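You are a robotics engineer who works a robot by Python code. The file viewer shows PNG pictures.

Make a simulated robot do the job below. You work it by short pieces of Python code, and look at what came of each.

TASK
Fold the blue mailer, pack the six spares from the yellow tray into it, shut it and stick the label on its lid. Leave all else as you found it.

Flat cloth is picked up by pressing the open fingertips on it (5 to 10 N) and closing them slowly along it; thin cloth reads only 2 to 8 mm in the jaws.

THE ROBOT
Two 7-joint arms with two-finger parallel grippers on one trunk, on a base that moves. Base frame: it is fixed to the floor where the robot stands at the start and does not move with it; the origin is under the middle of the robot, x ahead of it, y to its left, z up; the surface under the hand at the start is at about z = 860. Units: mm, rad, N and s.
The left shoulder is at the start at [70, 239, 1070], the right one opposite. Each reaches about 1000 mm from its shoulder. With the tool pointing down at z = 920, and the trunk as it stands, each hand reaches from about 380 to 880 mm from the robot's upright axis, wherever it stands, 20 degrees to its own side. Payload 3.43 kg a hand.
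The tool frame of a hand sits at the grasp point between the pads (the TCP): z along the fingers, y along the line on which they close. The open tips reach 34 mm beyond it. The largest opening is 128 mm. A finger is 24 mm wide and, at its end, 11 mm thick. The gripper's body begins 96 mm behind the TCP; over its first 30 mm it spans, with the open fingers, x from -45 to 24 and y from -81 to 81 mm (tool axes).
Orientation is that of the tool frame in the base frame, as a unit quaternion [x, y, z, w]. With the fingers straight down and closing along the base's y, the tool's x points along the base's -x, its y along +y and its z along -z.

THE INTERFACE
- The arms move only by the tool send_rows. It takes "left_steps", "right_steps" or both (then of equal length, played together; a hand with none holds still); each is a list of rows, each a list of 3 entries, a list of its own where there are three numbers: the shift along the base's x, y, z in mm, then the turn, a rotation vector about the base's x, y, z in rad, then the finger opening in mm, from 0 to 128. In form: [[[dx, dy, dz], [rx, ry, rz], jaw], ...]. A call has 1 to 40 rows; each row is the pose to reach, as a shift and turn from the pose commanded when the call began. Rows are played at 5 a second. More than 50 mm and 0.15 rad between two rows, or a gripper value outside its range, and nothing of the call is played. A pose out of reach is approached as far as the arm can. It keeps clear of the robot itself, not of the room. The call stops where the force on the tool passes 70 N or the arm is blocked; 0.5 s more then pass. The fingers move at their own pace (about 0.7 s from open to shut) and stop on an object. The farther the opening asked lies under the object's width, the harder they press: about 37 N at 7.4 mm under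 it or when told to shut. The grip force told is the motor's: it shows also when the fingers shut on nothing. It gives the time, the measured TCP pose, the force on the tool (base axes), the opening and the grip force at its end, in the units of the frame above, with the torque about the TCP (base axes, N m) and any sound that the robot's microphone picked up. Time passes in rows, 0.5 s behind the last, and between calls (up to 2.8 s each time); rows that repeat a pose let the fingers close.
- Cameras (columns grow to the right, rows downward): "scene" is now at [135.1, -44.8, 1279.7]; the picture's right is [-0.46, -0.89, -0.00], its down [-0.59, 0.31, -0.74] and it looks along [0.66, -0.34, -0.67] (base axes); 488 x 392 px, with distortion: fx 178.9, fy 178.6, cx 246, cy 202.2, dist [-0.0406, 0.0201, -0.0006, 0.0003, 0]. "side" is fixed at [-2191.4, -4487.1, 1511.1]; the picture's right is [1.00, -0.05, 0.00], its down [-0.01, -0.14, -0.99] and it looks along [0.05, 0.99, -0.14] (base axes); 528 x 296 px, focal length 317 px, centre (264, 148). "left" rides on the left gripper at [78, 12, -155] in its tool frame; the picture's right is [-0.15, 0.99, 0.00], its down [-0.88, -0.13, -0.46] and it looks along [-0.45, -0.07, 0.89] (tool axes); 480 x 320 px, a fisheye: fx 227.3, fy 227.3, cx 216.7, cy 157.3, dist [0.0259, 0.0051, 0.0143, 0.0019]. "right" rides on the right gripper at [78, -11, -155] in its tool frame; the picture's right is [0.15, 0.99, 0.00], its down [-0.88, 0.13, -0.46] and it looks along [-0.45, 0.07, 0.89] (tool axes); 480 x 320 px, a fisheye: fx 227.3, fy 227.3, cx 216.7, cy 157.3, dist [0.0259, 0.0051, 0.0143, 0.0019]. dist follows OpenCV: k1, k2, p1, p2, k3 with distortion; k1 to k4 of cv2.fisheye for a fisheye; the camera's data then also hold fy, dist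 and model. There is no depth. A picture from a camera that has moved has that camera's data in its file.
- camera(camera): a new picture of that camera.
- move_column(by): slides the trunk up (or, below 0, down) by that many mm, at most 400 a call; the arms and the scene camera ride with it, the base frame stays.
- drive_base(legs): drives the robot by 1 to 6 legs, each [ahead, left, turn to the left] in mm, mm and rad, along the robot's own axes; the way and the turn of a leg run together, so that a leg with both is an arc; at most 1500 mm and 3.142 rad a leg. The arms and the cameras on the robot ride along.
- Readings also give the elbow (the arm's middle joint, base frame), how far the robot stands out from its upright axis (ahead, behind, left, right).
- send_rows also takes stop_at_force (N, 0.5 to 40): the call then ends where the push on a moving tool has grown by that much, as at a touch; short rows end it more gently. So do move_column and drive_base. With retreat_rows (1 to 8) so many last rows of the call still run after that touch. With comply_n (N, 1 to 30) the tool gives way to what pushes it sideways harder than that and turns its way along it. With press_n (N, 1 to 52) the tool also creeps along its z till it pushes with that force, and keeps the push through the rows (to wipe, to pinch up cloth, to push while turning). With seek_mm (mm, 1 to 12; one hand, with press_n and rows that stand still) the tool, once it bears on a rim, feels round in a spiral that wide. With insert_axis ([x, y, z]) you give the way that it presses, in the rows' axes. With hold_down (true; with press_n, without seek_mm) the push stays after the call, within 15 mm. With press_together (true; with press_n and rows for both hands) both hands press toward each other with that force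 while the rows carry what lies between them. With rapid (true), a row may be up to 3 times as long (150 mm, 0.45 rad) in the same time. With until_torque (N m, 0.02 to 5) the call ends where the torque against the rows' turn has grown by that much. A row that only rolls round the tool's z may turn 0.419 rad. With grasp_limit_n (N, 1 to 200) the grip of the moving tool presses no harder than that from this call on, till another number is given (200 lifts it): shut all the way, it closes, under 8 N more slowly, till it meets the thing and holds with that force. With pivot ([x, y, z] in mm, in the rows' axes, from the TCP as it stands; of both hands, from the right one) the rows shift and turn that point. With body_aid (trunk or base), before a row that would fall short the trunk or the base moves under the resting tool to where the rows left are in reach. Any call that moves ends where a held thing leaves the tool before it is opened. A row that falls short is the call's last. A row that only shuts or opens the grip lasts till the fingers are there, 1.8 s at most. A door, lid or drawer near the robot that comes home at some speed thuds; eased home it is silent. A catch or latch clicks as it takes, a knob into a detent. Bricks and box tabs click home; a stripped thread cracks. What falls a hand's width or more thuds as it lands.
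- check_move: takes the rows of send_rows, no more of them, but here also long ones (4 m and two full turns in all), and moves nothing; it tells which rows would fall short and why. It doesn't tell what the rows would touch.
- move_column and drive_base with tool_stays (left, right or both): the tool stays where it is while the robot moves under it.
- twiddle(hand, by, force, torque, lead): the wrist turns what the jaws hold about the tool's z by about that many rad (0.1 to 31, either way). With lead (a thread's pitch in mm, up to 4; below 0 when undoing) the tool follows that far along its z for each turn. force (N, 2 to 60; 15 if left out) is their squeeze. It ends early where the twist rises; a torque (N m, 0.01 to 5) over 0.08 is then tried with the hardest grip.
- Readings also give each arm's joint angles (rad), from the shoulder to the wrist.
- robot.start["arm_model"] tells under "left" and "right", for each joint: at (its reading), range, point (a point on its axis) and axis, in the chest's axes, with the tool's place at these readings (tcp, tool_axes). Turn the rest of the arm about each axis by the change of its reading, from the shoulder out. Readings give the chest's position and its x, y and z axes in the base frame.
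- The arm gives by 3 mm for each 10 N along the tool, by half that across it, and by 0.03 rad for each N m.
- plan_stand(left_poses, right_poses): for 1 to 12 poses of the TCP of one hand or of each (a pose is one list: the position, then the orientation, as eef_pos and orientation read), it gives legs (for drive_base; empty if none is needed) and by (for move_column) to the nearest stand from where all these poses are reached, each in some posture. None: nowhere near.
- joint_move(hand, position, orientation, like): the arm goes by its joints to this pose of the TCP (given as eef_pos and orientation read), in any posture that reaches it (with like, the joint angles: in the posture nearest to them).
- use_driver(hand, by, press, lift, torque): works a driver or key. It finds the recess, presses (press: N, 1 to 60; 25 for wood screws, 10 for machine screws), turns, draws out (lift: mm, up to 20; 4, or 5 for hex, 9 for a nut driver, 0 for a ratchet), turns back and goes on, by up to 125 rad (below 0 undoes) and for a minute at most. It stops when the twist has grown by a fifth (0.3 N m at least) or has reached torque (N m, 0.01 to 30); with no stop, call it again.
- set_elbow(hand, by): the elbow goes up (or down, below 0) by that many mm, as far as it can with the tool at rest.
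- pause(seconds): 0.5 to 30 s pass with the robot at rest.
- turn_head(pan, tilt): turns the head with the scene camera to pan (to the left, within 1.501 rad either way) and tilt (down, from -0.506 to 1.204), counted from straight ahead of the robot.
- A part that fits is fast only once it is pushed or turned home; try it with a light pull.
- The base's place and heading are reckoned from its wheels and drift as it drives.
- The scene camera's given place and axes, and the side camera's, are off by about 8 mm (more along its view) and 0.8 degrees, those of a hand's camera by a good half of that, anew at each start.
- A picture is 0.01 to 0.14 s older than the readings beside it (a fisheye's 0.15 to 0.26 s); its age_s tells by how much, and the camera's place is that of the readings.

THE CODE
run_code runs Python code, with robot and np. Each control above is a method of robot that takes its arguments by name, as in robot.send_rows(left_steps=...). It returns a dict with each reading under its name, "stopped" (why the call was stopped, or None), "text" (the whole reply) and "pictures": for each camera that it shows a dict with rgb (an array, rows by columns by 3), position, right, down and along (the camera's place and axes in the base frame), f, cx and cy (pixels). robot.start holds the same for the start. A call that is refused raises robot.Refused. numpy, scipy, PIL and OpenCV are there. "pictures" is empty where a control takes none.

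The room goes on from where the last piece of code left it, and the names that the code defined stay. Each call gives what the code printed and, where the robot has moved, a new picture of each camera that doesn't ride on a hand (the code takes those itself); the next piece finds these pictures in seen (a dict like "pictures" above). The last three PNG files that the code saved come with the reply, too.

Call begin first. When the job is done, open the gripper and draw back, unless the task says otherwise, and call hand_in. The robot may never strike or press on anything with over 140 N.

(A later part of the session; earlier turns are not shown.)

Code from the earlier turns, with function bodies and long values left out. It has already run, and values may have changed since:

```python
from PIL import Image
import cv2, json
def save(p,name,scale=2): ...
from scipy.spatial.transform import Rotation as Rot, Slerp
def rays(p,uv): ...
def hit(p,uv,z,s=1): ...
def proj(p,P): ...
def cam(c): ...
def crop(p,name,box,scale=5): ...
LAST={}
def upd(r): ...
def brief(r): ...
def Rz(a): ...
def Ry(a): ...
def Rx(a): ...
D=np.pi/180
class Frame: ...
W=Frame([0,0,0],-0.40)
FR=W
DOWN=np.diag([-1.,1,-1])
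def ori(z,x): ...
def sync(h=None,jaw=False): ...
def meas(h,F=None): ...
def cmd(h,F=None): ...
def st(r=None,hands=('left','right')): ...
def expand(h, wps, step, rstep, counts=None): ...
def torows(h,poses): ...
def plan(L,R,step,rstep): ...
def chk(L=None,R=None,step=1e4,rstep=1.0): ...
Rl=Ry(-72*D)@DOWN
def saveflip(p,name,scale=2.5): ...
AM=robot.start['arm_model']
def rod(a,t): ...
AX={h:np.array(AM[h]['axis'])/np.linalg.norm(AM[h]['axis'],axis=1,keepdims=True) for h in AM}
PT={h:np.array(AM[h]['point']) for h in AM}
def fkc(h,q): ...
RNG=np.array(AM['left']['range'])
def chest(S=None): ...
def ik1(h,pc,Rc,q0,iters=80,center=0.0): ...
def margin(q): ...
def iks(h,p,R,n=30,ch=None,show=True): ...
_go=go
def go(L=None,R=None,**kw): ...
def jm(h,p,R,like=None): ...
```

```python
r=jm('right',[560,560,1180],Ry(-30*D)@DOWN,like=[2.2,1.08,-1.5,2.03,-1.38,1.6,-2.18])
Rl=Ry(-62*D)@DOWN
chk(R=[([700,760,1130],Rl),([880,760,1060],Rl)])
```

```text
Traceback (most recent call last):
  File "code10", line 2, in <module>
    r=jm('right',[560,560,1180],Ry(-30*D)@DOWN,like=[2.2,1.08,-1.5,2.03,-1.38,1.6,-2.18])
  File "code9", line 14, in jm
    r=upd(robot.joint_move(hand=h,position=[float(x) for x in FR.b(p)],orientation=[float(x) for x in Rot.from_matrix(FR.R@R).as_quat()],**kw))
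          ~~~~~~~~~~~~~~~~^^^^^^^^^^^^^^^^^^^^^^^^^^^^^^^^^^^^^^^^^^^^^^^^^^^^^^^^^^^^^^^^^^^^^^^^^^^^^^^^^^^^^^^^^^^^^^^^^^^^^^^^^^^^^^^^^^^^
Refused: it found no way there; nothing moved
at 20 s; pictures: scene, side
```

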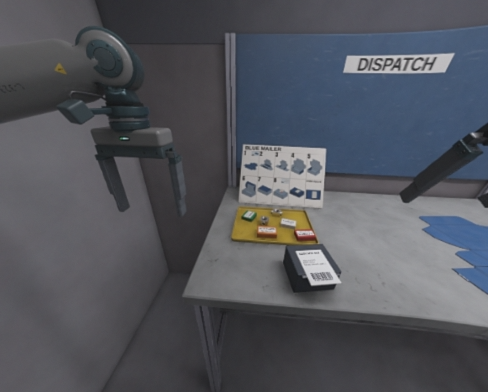

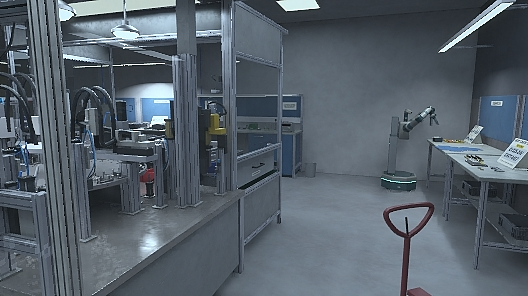

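```python
for pos in ([450,330,1080],[480,300,1100],[500,380,1100]):
    print(pos); s=iks('right',pos,DOWN)
```

```text
[450, 330, 1080]
right [ 2.13 -0.07  1.49  1.78 -2.14 -1.57 -1.74] m=0.33 elb [ 478.  667. 1300.] wr [ 450.  330. 1316.]
right [ 2.2  -0.07  1.57  1.78  0.94  1.49  1.46] m=0.33 elb [ 461.  668. 1324.] wr [ 450.  330. 1316.]
right [ 0.14  1.97  0.13  1.78  2.03 -1.74  0.25] m=0.27 elb [ 123.  276. 1246.] wr [ 450.  330. 1316.]
right [ 0.14  1.97  0.13  1.78 -1.11  1.74 -2.89] m=0.11 elb [ 124.  276. 1246.] wr [ 450.  330. 1316.]
right [ 0.01  2.55 -0.41  1.78 -0.6   1.18  2.92] m=0.02 elb [ 140.  418. 1419.] wr [ 450.  330. 1316.]
[480, 300, 1100]
right [2.23 0.   1.6  1.6  0.92 1.53 1.57] m=0.40 elb [ 455.  637. 1331.] wr [ 480.  300. 1336.]
right [ 2.14  0.    1.5   1.6  -2.14 -1.62 -1.64] m=0.39 elb [ 474.  637. 1303.] wr [ 480.  300. 1336.]
right [ 0.01  2.07  0.14  1.6   2.08 -1.69  0.1 ] m=0.32 elb [ 146.  295. 1281.] wr [ 480.  300. 1336.]
right [-0.08  2.54 -0.39  1.6  -0.54  1.25  2.83] m=0.02 elb [ 173.  418. 1415.] wr [ 480.  300. 1336.]
right [-0.05  1.97  0.32  1.6  -1.15  1.8  -2.98] m=0.02 elb [ 155.  278. 1246.] wr [ 480.  300. 1336.]
[500, 380, 1100]
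right [-0.12  2.1   0.33  1.73  2.12 -1.65  0.31] m=0.35 elb [ 173.  305. 1291.] wr [ 500.  380. 1336.]
right [ 2.22 -0.18  1.63  1.73  0.93  1.54  1.63] m=0.22 elb [ 455.  715. 1328.] wr [ 500.  380. 1336.]
right [ 2.14 -0.18  1.53  1.73 -2.15 -1.62 -1.57] m=0.22 elb [ 473.  716. 1303.] wr [ 500.  380. 1336.]
right [-0.17  2.05  0.44  1.73 -1.06  1.72 -2.79] m=0.21 elb [ 179.  294. 1271.] wr [ 500.  380. 1336.]
at 20 s; pictures: none, as the robot has not moved
```

```python
r=upd(robot.move_column(by=230)); sync()
go(R=[([430,380,1080],DOWN)])
print(LAST['right_joint angles'],W.l(chest()[0]))
s=iks('right',[430,380,1080],DOWN)
```

```text
t=27.0 stop=None
 right: p=[ 430.3  380.5 1082. ] cmd=[ 430.  380. 1080.] z=[-0. -0. -1.] x=[-1.  0.  0.] T=[-0.02  0.01  0.01] F=[ 1.   0.3 -0.7] gap=128.0 g=0.2 elb=[ 125.6  238.6 1280.1]
[-0.883, 1.497, 0.99, 2.169, -1.552, 1.686, -2.594] [  46.5  904.5 1296.6]
right [ 0.04  1.94 -0.31  2.15  1.76 -1.16  0.48] m=0.36 elb [ 139.  265. 1445.] wr [ 430.  380. 1316.]
right [ 1.37  1.63 -1.33  2.15 -1.53  1.6  -2.61] m=0.36 elb [ 123.  238. 1304.] wr [ 430.  380. 1316.]
right [ 1.87 -0.12  1.8   2.15  1.42  1.26  1.17] m=0.28 elb [ 526.  688. 1415.] wr [ 430.  380. 1316.]
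right [ 1.85 -0.13  1.78  2.15 -1.71 -1.28 -1.98] m=0.28 elb [ 528.  690. 1408.] wr [ 430.  380. 1316.]
right [-0.44  1.46  0.58  2.15 -1.58  1.74 -2.61] m=0.27 elb [ 127.  239. 1261.] wr [ 430.  380. 1316.]
right [-0.43  1.46  0.57  2.15  1.56 -1.74  0.53] m=0.27 elb [ 127.  240. 1259.] wr [ 430.  380. 1316.]
right [ 1.28 -0.09  1.24  2.15  1.66  1.98  1.14] m=0.03 elb [ 528.  676. 1185.] wr [ 430.  380. 1316.]
right [-1.13  1.51  1.21  2.15 -1.55  1.65 -2.61] m=0.02 elb [ 124.  238. 1289.] wr [ 430.  380. 1316.]
at 27 s; pictures: scene, side
```

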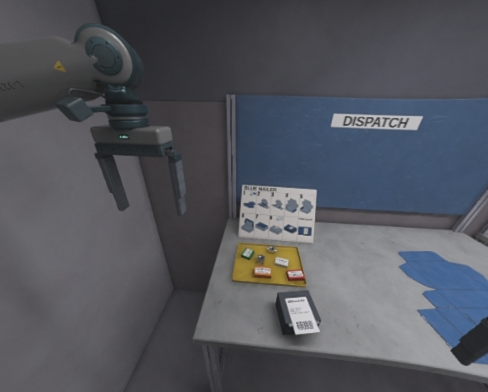

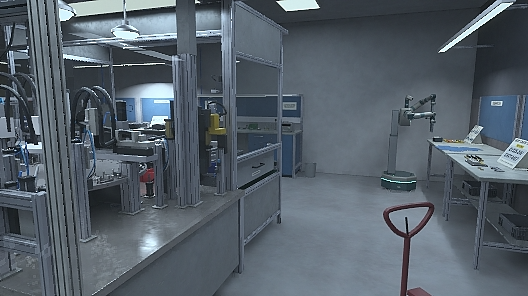

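```python
r=jm('right',[470,430,1090],DOWN,like=[1.57,1.4,-1.5,2.15,-1.53,1.6,-2.5])
Rl=Ry(-62*D)@DOWN
chk(R=[([700,700,1130],Rl),([880,760,1060],Rl)])
```

```text
t=34.2 stop=None
 right: p=[ 469.   430.2 1089. ] cmd=[ 469.   430.2 1089. ] z=[-0. -0. -1.] x=[-1. -0.  0.] T=[ 0.01 -0.05  0.01] F=[-0.1 -0.2  0.8] gap=128.0 g=0.1 elb=[ 185.8  241.8 1298.2]
[1.309, 1.475, -1.22, 2.164, -1.541, 1.66, -2.456]
every row is in reach
at 34 s; pictures: scene, side
```

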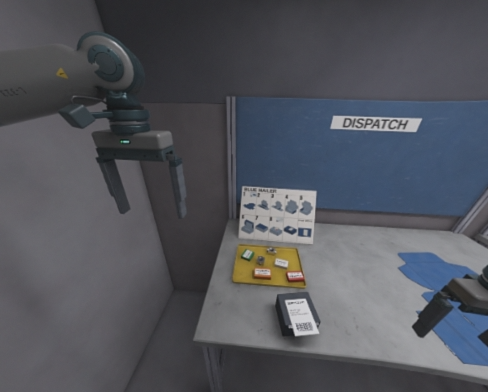

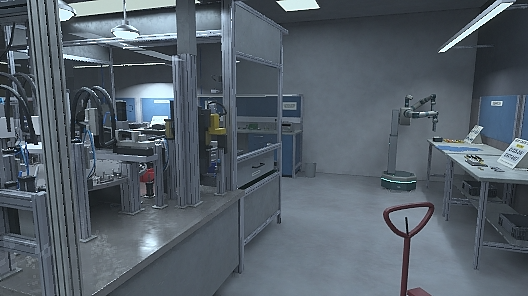

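```python
ps=cam('scene')
print(W.l(hit(ps,[[238,238],[313,244]],860)))
go(R=[([700,700,1130],Rl),([880,800,1060],Rl)])
p=cam('right'); print(W.l(p['position'])); saveflip(p,'r1.png',3)
PS1=p
```

```text
[[ 994.4 1043.5  860. ]
 [ 984.3  622.6  860. ]]
t=38.9 stop=None
 right: p=[ 883.9  799.5 1060.9] cmd=[ 880.  800. 1060.] z=[ 0.88  0.   -0.47] x=[-0.47 -0.   -0.88] T=[ 0.01  0.01 -0.02] F=[-0.6 -0.5 -0.8] gap=128.0 g=0.1 elb=[ 505.8  508.1 1209.7]
[ 707.   788.8 1065.5]
at 39 s; pictures: scene, side, r1.png
```

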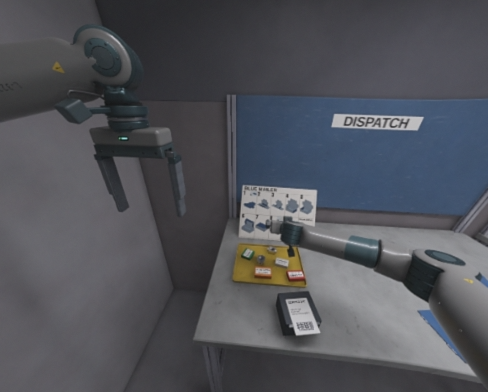

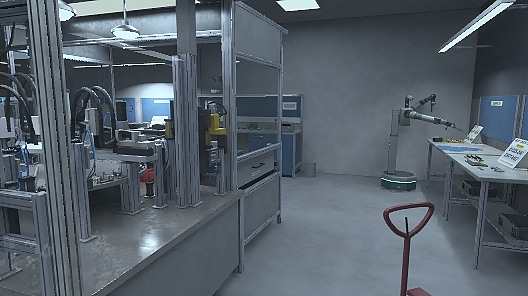

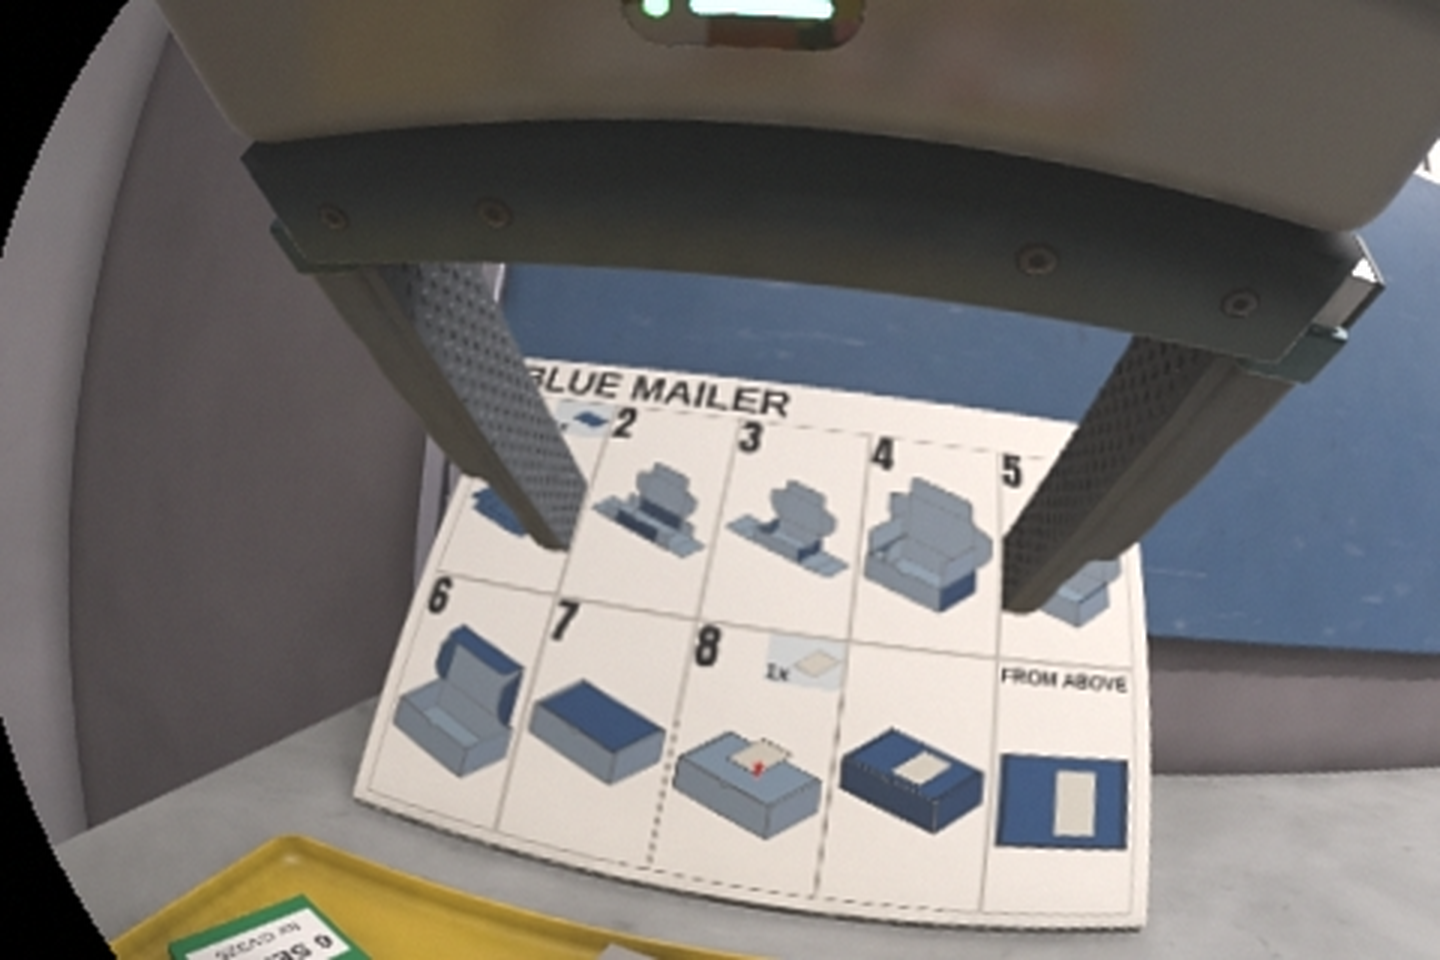

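```python
def cropflip(p,name,box,scale):
    im=Image.fromarray(p['rgb'][::-1,::-1].astype(np.uint8)).crop(box)
    im.resize((int(im.width*scale),int(im.height*scale)),Image.LANCZOS).save(name)
go(R=[([965,890,1050],Ry(-60*D)@DOWN)])
PS2=cam('right'); cropflip(PS2,'r1.png',(100,90,420,320),4.5)
go(R=[([965,730,1050],Ry(-60*D)@DOWN)])
PS3=cam('right'); cropflip(PS3,'r2.png',(100,90,420,320),4.5)
```

```text
t=40.3 stop=None
 right: p=[ 965.4  890.9 1051.1] cmd=[ 965.  890. 1050.] z=[ 0.87 -0.   -0.5 ] x=[-0.5   0.   -0.87] T=[ 0.01 -0.03  0.02] F=[ 0.3 -0.1 -0.8] gap=128.0 g=0.1 elb=[ 531.4  636.5 1214.1]
t=41.8 stop=None
 right: p=[ 967.3  732.5 1050.1] cmd=[ 965.  730. 1050.] z=[ 0.87  0.   -0.5 ] x=[-0.5   0.   -0.87] T=[ 0.02 -0.04  0.02] F=[ 0.1 -0.7  0.9] gap=128.0 g=0.2 elb=[ 509.8  508.3 1220.9]
at 42 s; pictures: scene, side, r1.png, r2.png
```

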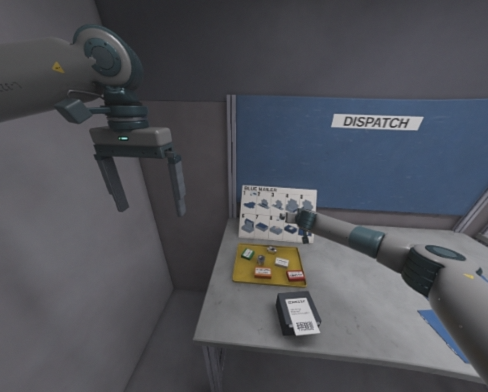

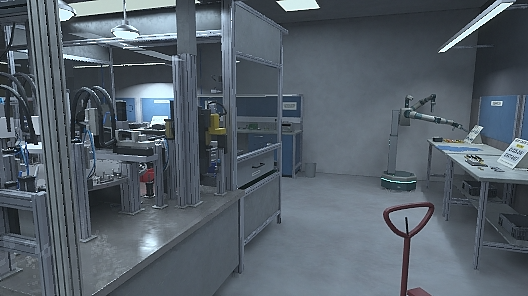

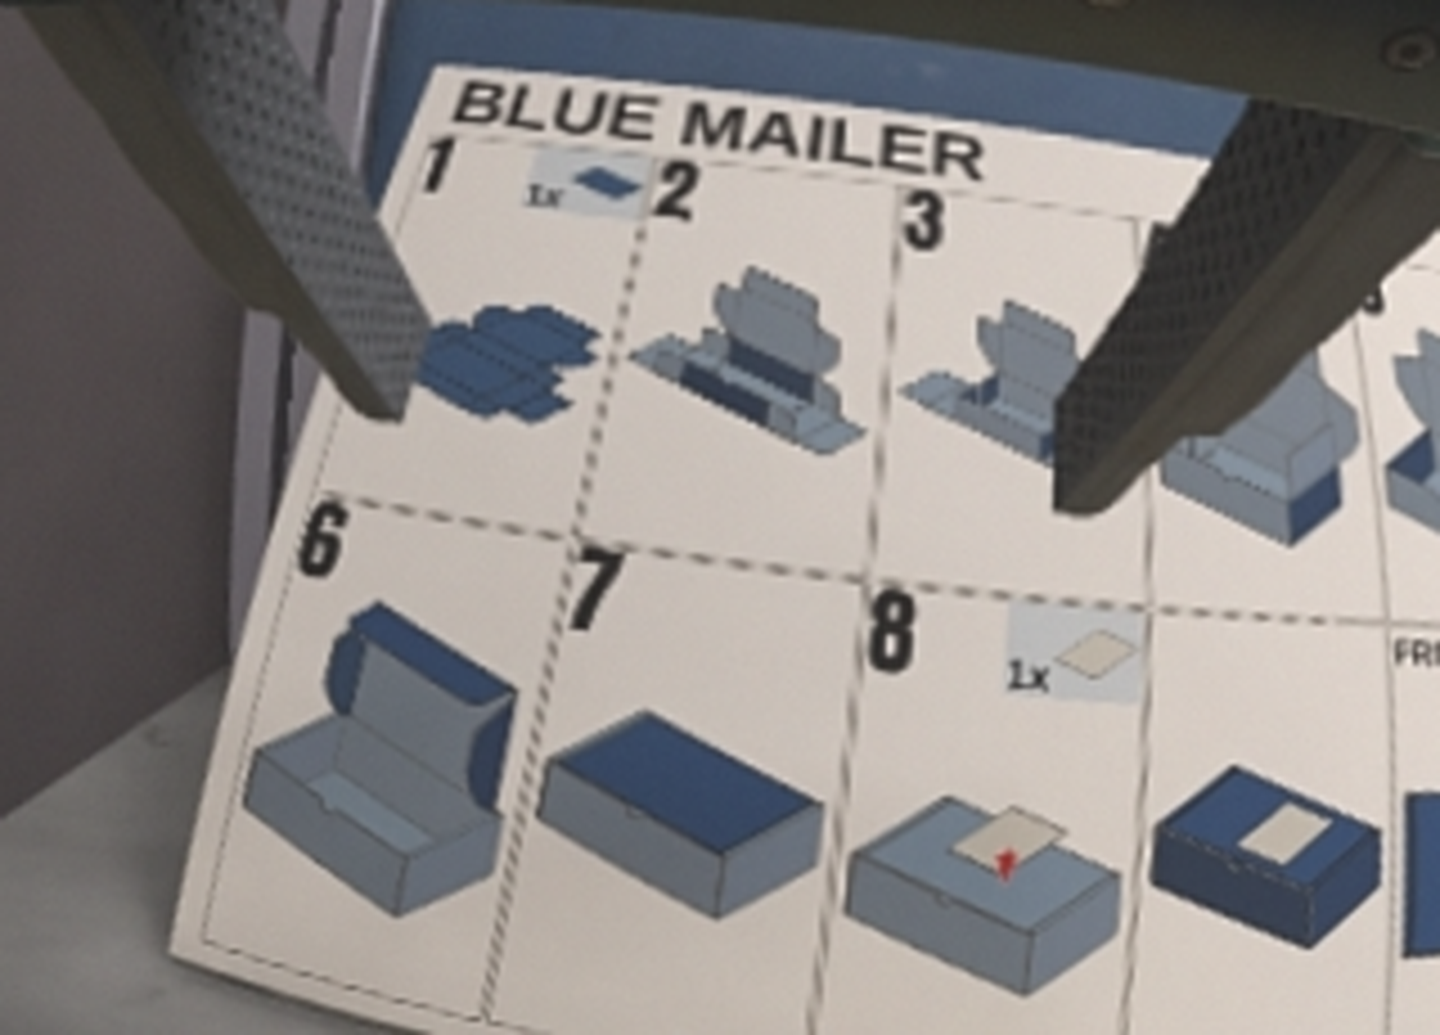

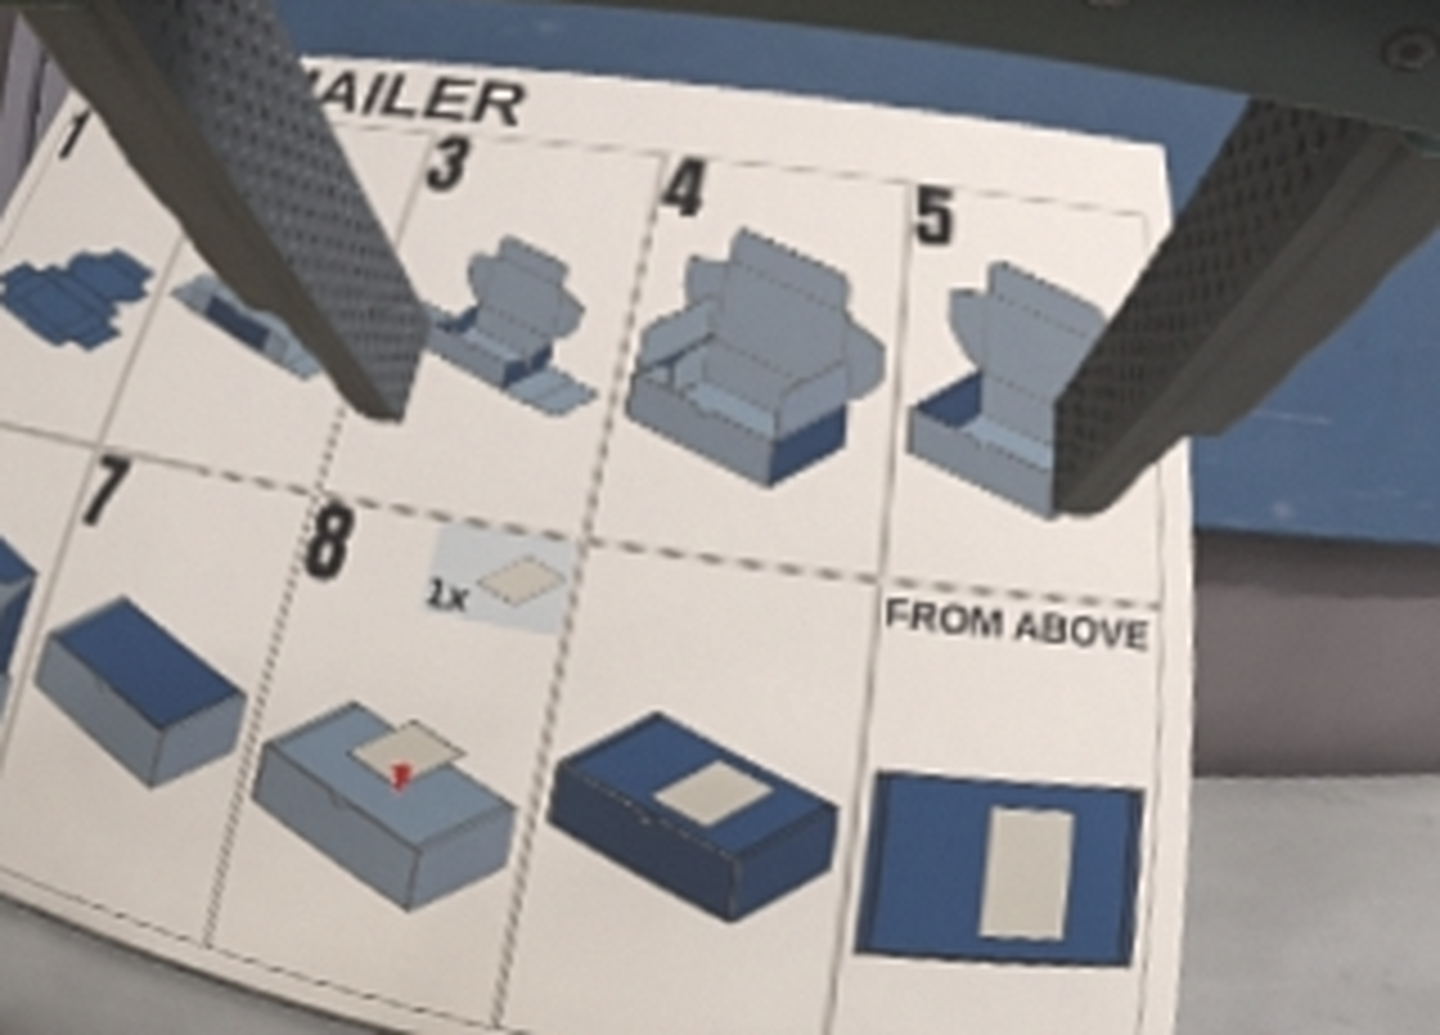

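```python
def ortho(p,name,xr,yr,z,res=0.5,F=None,grid=50,marks=None,gain=1.0):
    # top view: up = +x, left = +y
    F=F or FR
    xs=np.arange(xr[1],xr[0],-res); ys=np.arange(yr[1],yr[0],-res)
    X,Y=np.meshgrid(xs,ys,indexing='ij')
    P=F.b(np.stack([X.ravel(),Y.ravel(),np.full(X.size,z)],1))
    uv=proj(p,P).reshape(X.shape+(2,)).astype(np.float32)
    im=cv2.remap(p['rgb'].astype(np.uint8),uv[...,0],uv[...,1],cv2.INTER_CUBIC)
    im=np.clip(im*gain,0,255).astype(np.uint8).copy()
    if grid:
        for x in np.arange(np.ceil(xr[0]/grid)*grid,xr[1],grid):
            for y in np.arange(np.ceil(yr[0]/grid)*grid,yr[1],grid):
                cv2.drawMarker(im,(int(round((yr[1]-y)/res)),int(round((xr[1]-x)/res))),(255,0,0),cv2.MARKER_CROSS,7,1)
            cv2.putText(im,'%d'%x,(2,int((xr[1]-x)/res)+4),0,0.45,(255,255,0),1)
        for y in np.arange(np.ceil(yr[0]/grid)*grid,yr[1],grid):
            cv2.putText(im,'%d'%y,(int((yr[1]-y)/res)-12,12),0,0.45,(255,255,0),1)
    for m in marks or []:
        pts=np.array([[(yr[1]-q[1])/res,(xr[1]-q[0])/res] for q in m]).round().astype(np.int32)
        cv2.polylines(im,[pts],False,(0,255,0),1)
    if name: Image.fromarray(im).save(name)
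    return im
go(R=[([850,800,1080],Ry(-40*D)@DOWN),([760,870,1030],Ry(12*D)@DOWN)])
PT1=cam('right'); saveflip(PT1,'r1.png',2.5)
ortho(PT1,'r2.png',(660,1000),(660,1060),885,res=0.4)
go(R=[([600,780,1080],Ry(12*D)@DOWN),([510,780,1060],Ry(12*D)@DOWN)])
PL1=cam('right'); saveflip(PL1,'r3.png',2.5)
```

```text
t=44.7 stop=None
 right: p=[ 762.4  869.  1032.4] cmd=[ 760.  870. 1030.] z=[-0.21  0.   -0.98] x=[-0.98  0.    0.21] T=[-0.02 -0.02  0.  ] F=[ 0.1 -0.5 -0.1] gap=128.0 g=0.1 elb=[ 542.1  658.1 1263.9]
t=47.1 stop=None
 right: p=[ 511.6  779.3 1062.1] cmd=[ 510.  780. 1060.] z=[-0.2   0.   -0.98] x=[-0.98  0.    0.2 ] T=[-0.01  0.02  0.03] F=[-0.6 -0.2  0. ] gap=128.0 g=0.0 elb=[ 484.   449.8 1271.4]
at 47 s; pictures: scene, side, r1.png, r2.png, r3.png
```

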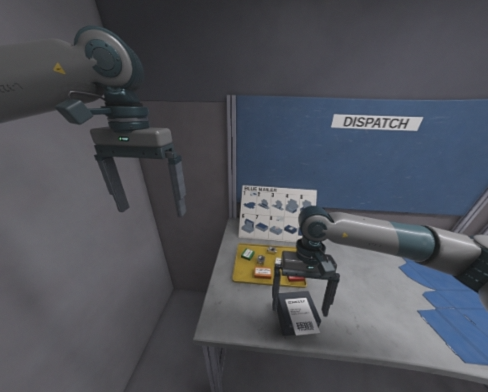

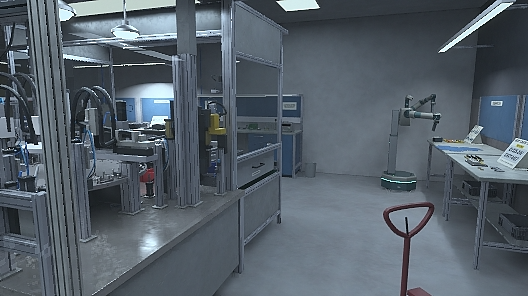

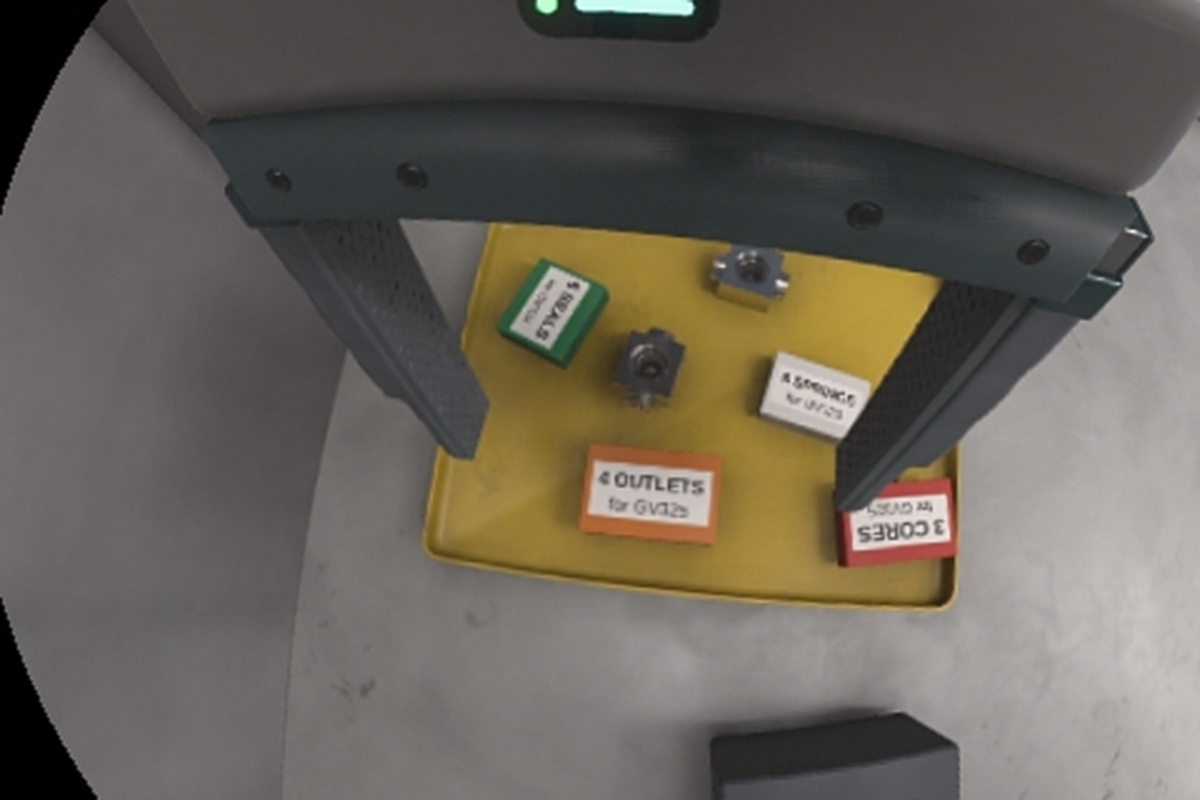

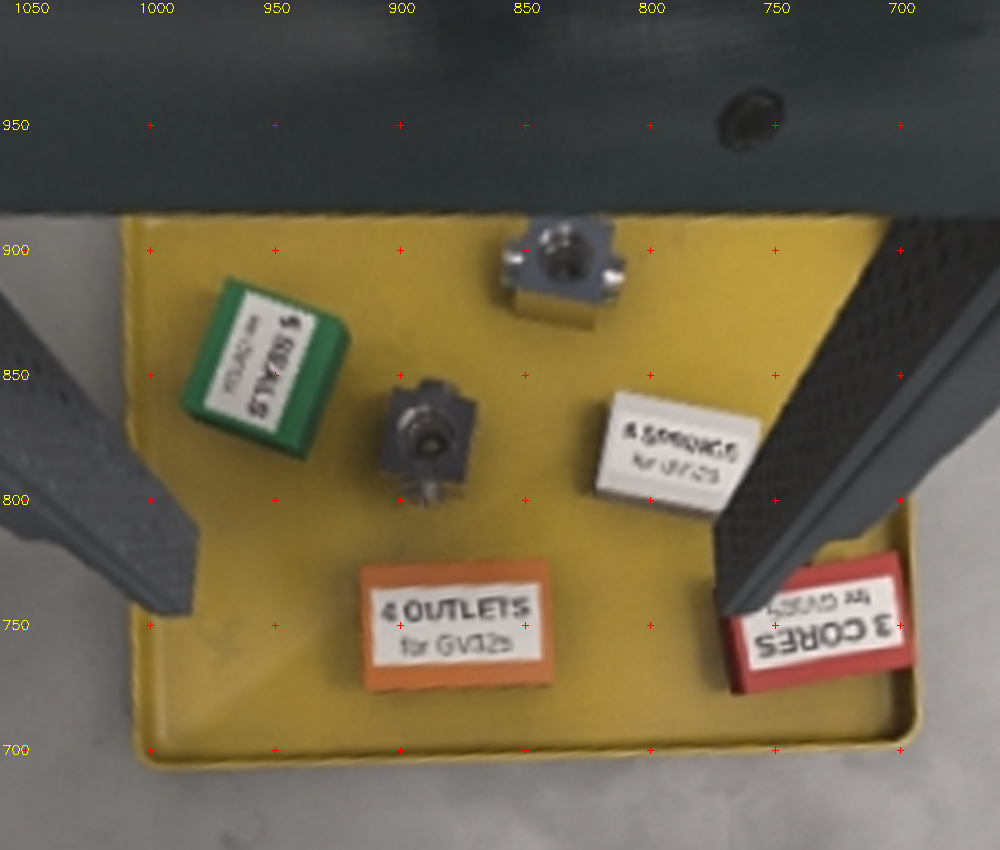

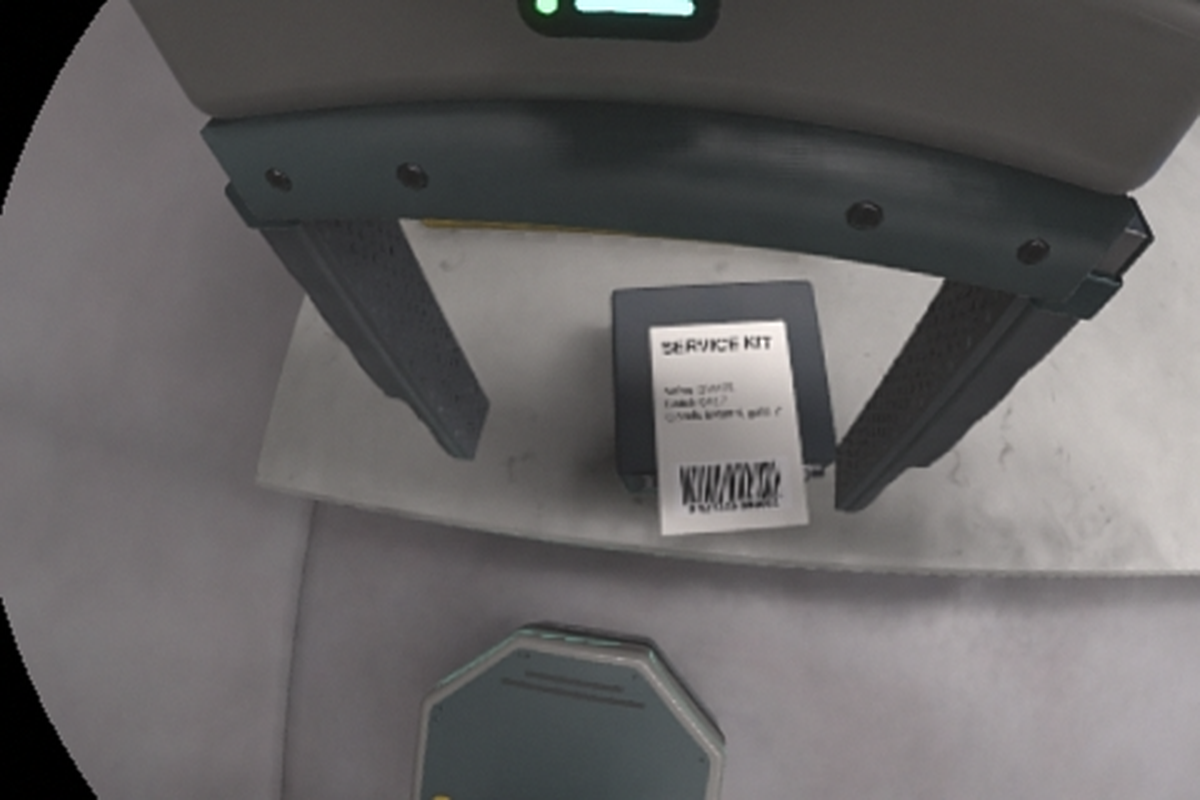

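```python
go(L=[([480,1180,1130],DOWN)],R=[([480,640,1130],DOWN)])
r=upd(robot.drive_base(legs=[[20,-990,0],[0,0,0.145]])); sync(); st()
print(LAST['robot x, y, heading'])
r=upd(robot.turn_head(pan=0,tilt=0.95))
ps=cam('scene'); save(ps,'scene.png',2.5)
ortho(ps,'r2.png',(380,1080),(-420,380),860,res=0.7)
```

```text
t=49.8 stop=None
 left: p=[ 479.8 1181.8 1132.1] cmd=[ 480. 1180. 1130.] z=[-0. -0. -1.] x=[-1. -0.  0.] T=[ 0.01 -0.04 -0.07] F=[-0.3  0.7  0.1] gap=128.1 g=0.1 elb=[ 352.7 1493.6 1377.1]
 right: p=[ 481.8  639.6 1131.2] cmd=[ 480.  640. 1130.] z=[-0.  0. -1.] x=[-1.  0.  0.] T=[-0.    0.01  0.01] F=[1.  0.7 0.2] gap=128.0 g=0.1 elb=[ 370.7  323.2 1314.5]
t=55.9 stop=None
 left: p=[ 459.6  269.  1132.4] cmd=[ 459.6  269.  1132.4] z=[-0.  0. -1.] x=[-0.99 -0.15  0.  ] T=[-0.03  0.02  0.02] F=[-0.7 -0.5 -0.6] gap=128.1 g=0.1 elb=[ 287.8  558.5 1373.4]
 right: p=[ 540.3 -266.3 1131.5] cmd=[ 540.3 -266.3 1131.5] z=[ 0.  0. -1.] x=[-0.99 -0.14 -0.  ] T=[-0.02  0.01 -0.01] F=[-0.5 -0.3 -0.1] gap=128.0 g=0.0 elb=[ 478.6 -595.9 1316.4]
[36.0, -87.5, -0.251]
at 57 s; pictures: scene, side, scene.png, r2.png
```

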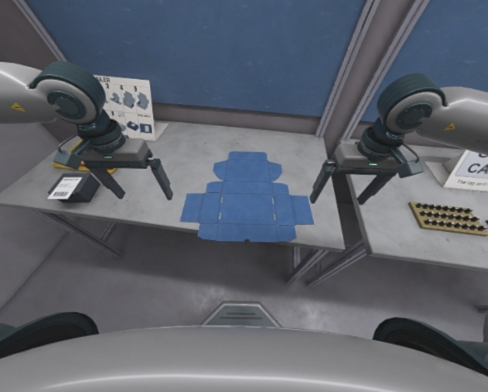

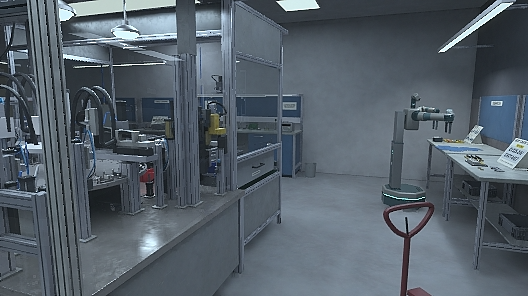

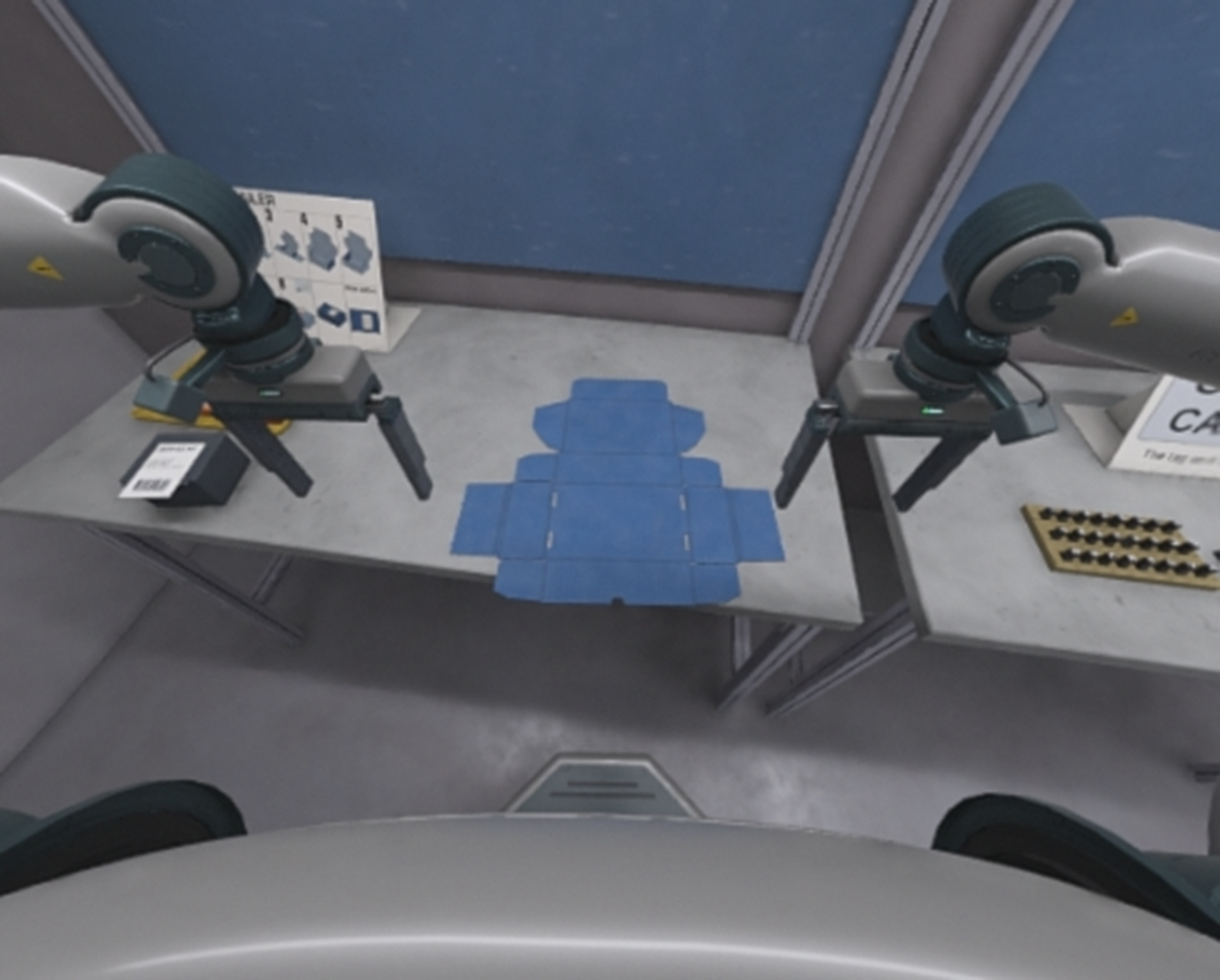

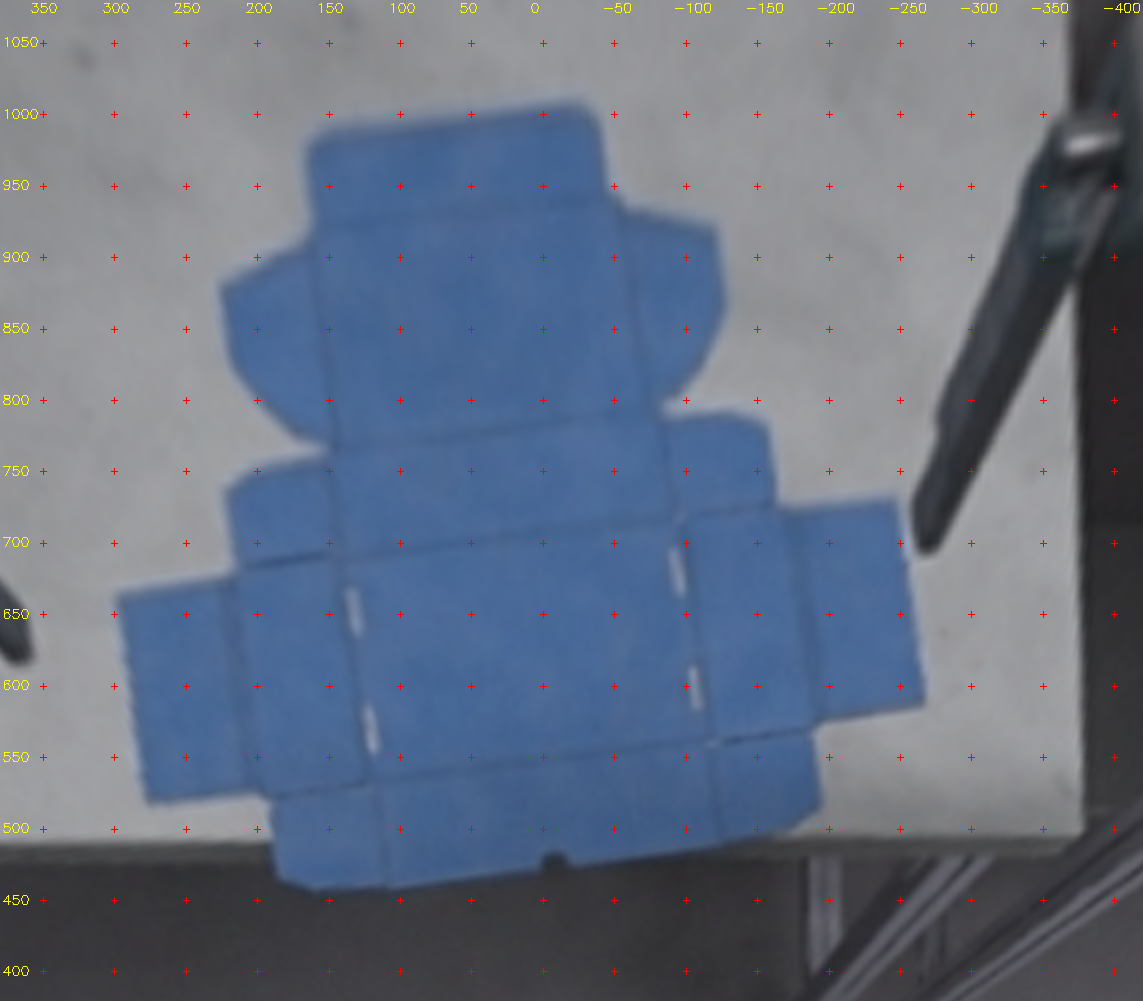

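```python
FR=B=Frame(W.b([625,10,0]),-0.40+7.2*D)
go(L=[([60,370,1000],DOWN,0)],R=[([110,-330,1000],DOWN,0)])
go(L=[([60,370,912],DOWN,0)],R=[([110,-330,912],DOWN,0)])
for h,k,p in (('left','L',[60,370,885]),('right','R',[110,-330,885])):
    r=go(**{k:[(p,DOWN,0)]},step=1.5,stop_at_force=3)
    r=upd(robot.pause(seconds=1)); st(r,[h])
    print(r['text'] if h=='right' else '')
    go(**{k:[([p[0],p[1],1000],DOWN,128)]})
```

```text
t=59.4 stop=None
 left: p=[ 61.9 369.3 998.9] cmd=[  60.  370. 1000.] z=[-0.01 -0.   -1.  ] x=[-1.   -0.01  0.01] T=[-0.03 -0.02  0.  ] F=[-0.1 -0.3  1. ] gap=0.2 g=27.7 elb=[-215.2  559.3 1310. ]
 right: p=[ 109.5 -331.9  997.9] cmd=[ 110. -330. 1000.] z=[-0.01 -0.   -1.  ] x=[-1.    0.    0.01] T=[ 0.02 -0.01 -0.02] F=[-0.6 -0.3  0.2] gap=0.2 g=27.0 elb=[-171.1 -530.3 1256.3]
t=60.6 stop=None
 left: p=[ 60.3 369.2 911.7] cmd=[ 60. 370. 912.] z=[-0. -0. -1.] x=[-1.   -0.01  0.  ] T=[ 0.03 -0.   -0.01] F=[-0.4  0.2  0.1] gap=0.2 g=27.2 elb=[-208.4  546.9 1269.3]
 right: p=[ 108.7 -331.6  909.6] cmd=[ 110. -330.  912.] z=[-0.01 -0.   -1.  ] x=[-1.    0.    0.01] T=[ 0.    0.   -0.01] F=[ 0.1  0.9 -0.4] gap=0.2 g=27.4 elb=[-170.  -516.4 1211.4]
t=63.9 stop=stopped in row 14 (left hand): the force on the tool changed by as much as was asked; the commanded pose now lies on the row's line, as far along as the tool got
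 left: p=[ 61.4 368.8 893.7] cmd=[ 61.4 368.8 893.7] z=[-0. -0. -1.] x=[-1.   -0.01  0.  ] T=[ 0.02 -0.02 -0.02] F=[-0.5 -0.5  0. ] gap=0.2 g=27.1 elb=[-204.9  542.7 1259.4]
t=64.9 stop=None
 left: p=[ 61.4 368.9 893.7] cmd=[ 61.4 368.8 893.7] z=[-0. -0. -1.] x=[-1.   -0.01  0.  ] T=[-0.01 -0.01 -0.01] F=[-0.3  0.1  0.3] gap=0.2 g=27.2 elb=[-204.9  542.7 1259.4]

t=66.3 stop=None
 left: p=[ 56.6 371.6 999.3] cmd=[  60.  370. 1000.] z=[ 0.01  0.   -1.  ] x=[-1.    0.   -0.01] T=[ 0.01  0.02 -0.03] F=[ 0.8 -0.8  0.8] gap=128.1 g=0.1 elb=[-219.5  564.6 1309.3]
t=69.5 stop=stopped in row 14 (right hand): the force on the tool changed by as much as was asked; the commanded pose now lies on the row's line, as far along as the tool got
 right: p=[ 108.4 -331.   894. ] cmd=[ 108.4 -331.   894. ] z=[-0.  0. -1.] x=[-1.  0.  0.] T=[-0.05  0.02 -0.01] F=[ 0.3 -1.5 -0.1] gap=0.2 g=27.4 elb=[-169.5 -517.9 1202.6]
t=70.5 stop=None
 right: p=[ 108.4 -330.9  894. ] cmd=[ 108.4 -331.   894. ] z=[-0. -0. -1.] x=[-1.  0.  0.] T=[ 0.01 -0.01  0.  ] F=[0.  0.3 0.3] gap=0.2 g=27.4 elb=[-169.5 -517.9 1202.6]
time: 70.5
left_eef_pos: [734.8, 108.2, 999.3]
left_orientation: [0.137, 0.991, 0.001, 0.002]
left_wrist_force: [-0.4, 0.2, -0.7]
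left_mean force: [-0.02, 0.21, 0.22]
left_wrist_torque: [0.01, -0.04, -0.01]
left_finger_gap: 128.1
left_grip_force: 0.1
left_joint angles: [1.606, 0.92, -1.803, 1.66, -1.576, 1.361, -2.428]
left_elbow: [521.9, 366.0, 1309.6]
right_eef_pos: [594.2, -582.1, 894.0]
right_orientation: [0.138, 0.99, 0.0, -0.001]
right_wrist_force: [0.1, 0.3, 0.3]
right_mean force: [-0.17, -0.03, 0.06]
right_wrist_torque: [0.01, -0.01, 0.0]
right_finger_gap: 0.2
right_grip_force: 27.4
right_joint angles: [1.244, 0.784, -1.503, 1.44, -1.78, 1.379, -2.447]
right_elbow: [276.1, -686.8, 1202.6]
trunk travel left (down, up): [-786.0, 154.0]
robot x, y, heading: [36.0, -87.5, -0.251]
stands out: [718.0, 299.0, 641.0, 594.0]
chest position: [41.3, -89.3, 1304.9]
chest axes: [[0.9687, -0.2482, -0.0044], [0.2482, 0.9687, -0.0002], [0.0043, -0.0009, 1.0]]
head pan, tilt: [0.002, 0.948]
t=71.8 stop=None
 right: p=[ 109.7 -332.7 1003.1] cmd=[ 110. -330. 1000.] z=[ 0. -0. -1.] x=[-1.  0. -0.] T=[ 0.03  0.01 -0.01] F=[0.7 0.4 0.5] gap=127.3 g=0.0 elb=[-169.5 -531.6 1253.1]
at 72 s; pictures: scene, side
```

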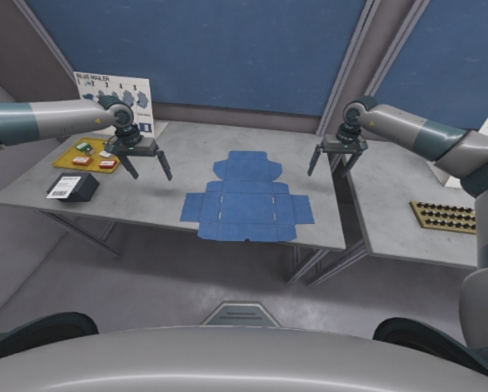

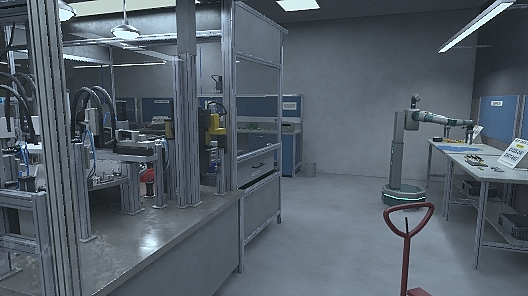

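```python
def shot(c,wait=0.5):
    if wait: upd(robot.pause(seconds=wait))
    r=robot.camera(camera=c); p=r['pictures'][c]
    if c in('left','right'):
        p['tcp']=np.array(LAST[c+'_eef_pos']); p['Rt']=Rot.from_quat(LAST[c+'_orientation']).as_matrix()
    p['name']=c
    return p
def O(yaw=0,pitch=0,roll=0):
    # pitch>0: fingers lean forward(+x); roll>0: fingers lean to +y
    return Rx(roll*D)@Ry(-pitch*D)@Rz(yaw*D)@DOWN
CAL={'left':[],'right':[]}
viewsR=[([0,-170,1000],O(0,-10)),([-10,0,1020],O(0,-15)),([0,150,1000],O(20,-10)),([170,110,1010],O(30,-5)),([290,0,1020],O(0,0)),([200,-110,1000],O(60,0)),([60,-60,1060],O(90,0,-10)),([20,-130,960],O(45,10))]
for p,R in viewsR:
    go(R=[(p,R,128)],quiet=True); CAL['right'].append(shot('right'))
go(R=[([0,-350,1100],DOWN)],quiet=True)
viewsL=[([0,170,1000],O(0,-10)),([-10,0,1020],O(0,-15)),([0,-100,1000],O(-20,-10)),([170,-90,1010],O(-30,-5)),([290,0,1020],O(0,0)),([200,110,1000],O(-60,0)),([60,60,1060],O(-90,0,10)),([20,130,960],O(-45,10))]
for p,R in viewsL:
    go(L=[(p,R,128)],quiet=True); CAL['left'].append(shot('left'))
go(L=[([0,350,1100],DOWN)],quiet=True)
CAL['scene']=[shot('scene')]
for h in ['left','right']:
    ims=[ortho(p,None,(-200,420),(-310,310),862,res=1.6) for p in CAL[h]]
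    Image.fromarray(np.vstack([np.hstack(ims[:4]),np.hstack(ims[4:])])).save(h+'.png')
```

```text
t=81.7 stop=None right hand out of reach, approached as far as the arm can: row 1 (row 1: joint 7 at its end (1 is at the shoulder); short by 16.0 mm and 0.052 rad)
 right: p=[ 186.9   99.5 1011.7] cmd=[ 186.9   99.5 1011.7] z=[-0.07  0.   -1.  ] x=[-0.89 -0.45  0.06] T=[0. 0. 0.] F=[-0.9  0.4  0.4] gap=127.3 g=0.0 elb=[ -99.7  -66.7 1276.1]
t=84.3 stop=None right hand out of reach, approached as far as the arm can: row 3 (row 3: joint 7 at its end (1 is at the shoulder); short by 17.0 mm and 0.052 rad)
 right: p=[ 186.7   23.3 1008.8] cmd=[ 186.7   23.3 1008.8] z=[-0.05 -0.   -1.  ] x=[-0.79 -0.62  0.04] T=[ 0.01 -0.01  0.  ] F=[-0.3 -0.2 -0.6] gap=127.3 g=0.0 elb=[ -58.4 -205.8 1270.5]
t=85.6 stop=None right hand out of reach, approached as far as the arm can: row 1 (row 1: joint 7 at its end (1 is at the shoulder); short by 10.0 mm and 0.07 rad)
 right: p=[ 179.1   18.6 1010.9] cmd=[ 179.1   18.6 1010.9] z=[-0.05 -0.02 -1.  ] x=[-0.76 -0.65  0.05] T=[0.02 0.01 0.01] F=[ 0.1 -0.1  0.8] gap=127.3 g=0.1 elb=[ -58.  -214.1 1278.1]
t=102.6 stop=None left hand out of reach, approached as far as the arm can: row 2 (row 2: joint 7 at its end (1 is at the shoulder); short by 18.0 mm and 0.07 rad)
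 left: p=[ 202.5  -64.7 1011.7] cmd=[ 202.5  -64.7 1011.7] z=[-0.06 -0.01 -1.  ] x=[-0.93  0.37  0.05] T=[0.02 0.02 0.04] F=[ 0.2 -0.2 -0.2] gap=128.1 g=0.0 elb=[ -99.    77.2 1266. ]
t=104.3 stop=None left hand out of reach, approached as far as the arm can: row 2 (row 2: joint 7 at its end (1 is at the shoulder); short by 6.0 mm and 0.017 rad)
 left: p=[ 199.   -12.2 1008.2] cmd=[ 199.   -12.2 1008.2] z=[-0.03 -0.   -1.  ] x=[-0.84  0.55  0.03] T=[0.   0.02 0.01] F=[-0.4 -0.4  0.7] gap=128.1 g=0.1 elb=[ -71.3  191.3 1264.3]
t=105.5 stop=None left hand out of reach, approached as far as the arm can: row 1 (row 1: joint 7 at its end (1 is at the shoulder); short by 14.0 mm and 0.087 rad)
 left: p=[ 192.7   -7.8 1010.4] cmd=[ 192.7   -7.8 1010.4] z=[-0.04  0.01 -1.  ] x=[-0.82  0.57  0.04] T=[ 0.01  0.01 -0.01] F=[-0.3 -0.5  0.1] gap=128.1 g=0.0 elb=[ -73.1  200.7 1271.6]
at 112 s; pictures: scene, side, left.png, right.png
```

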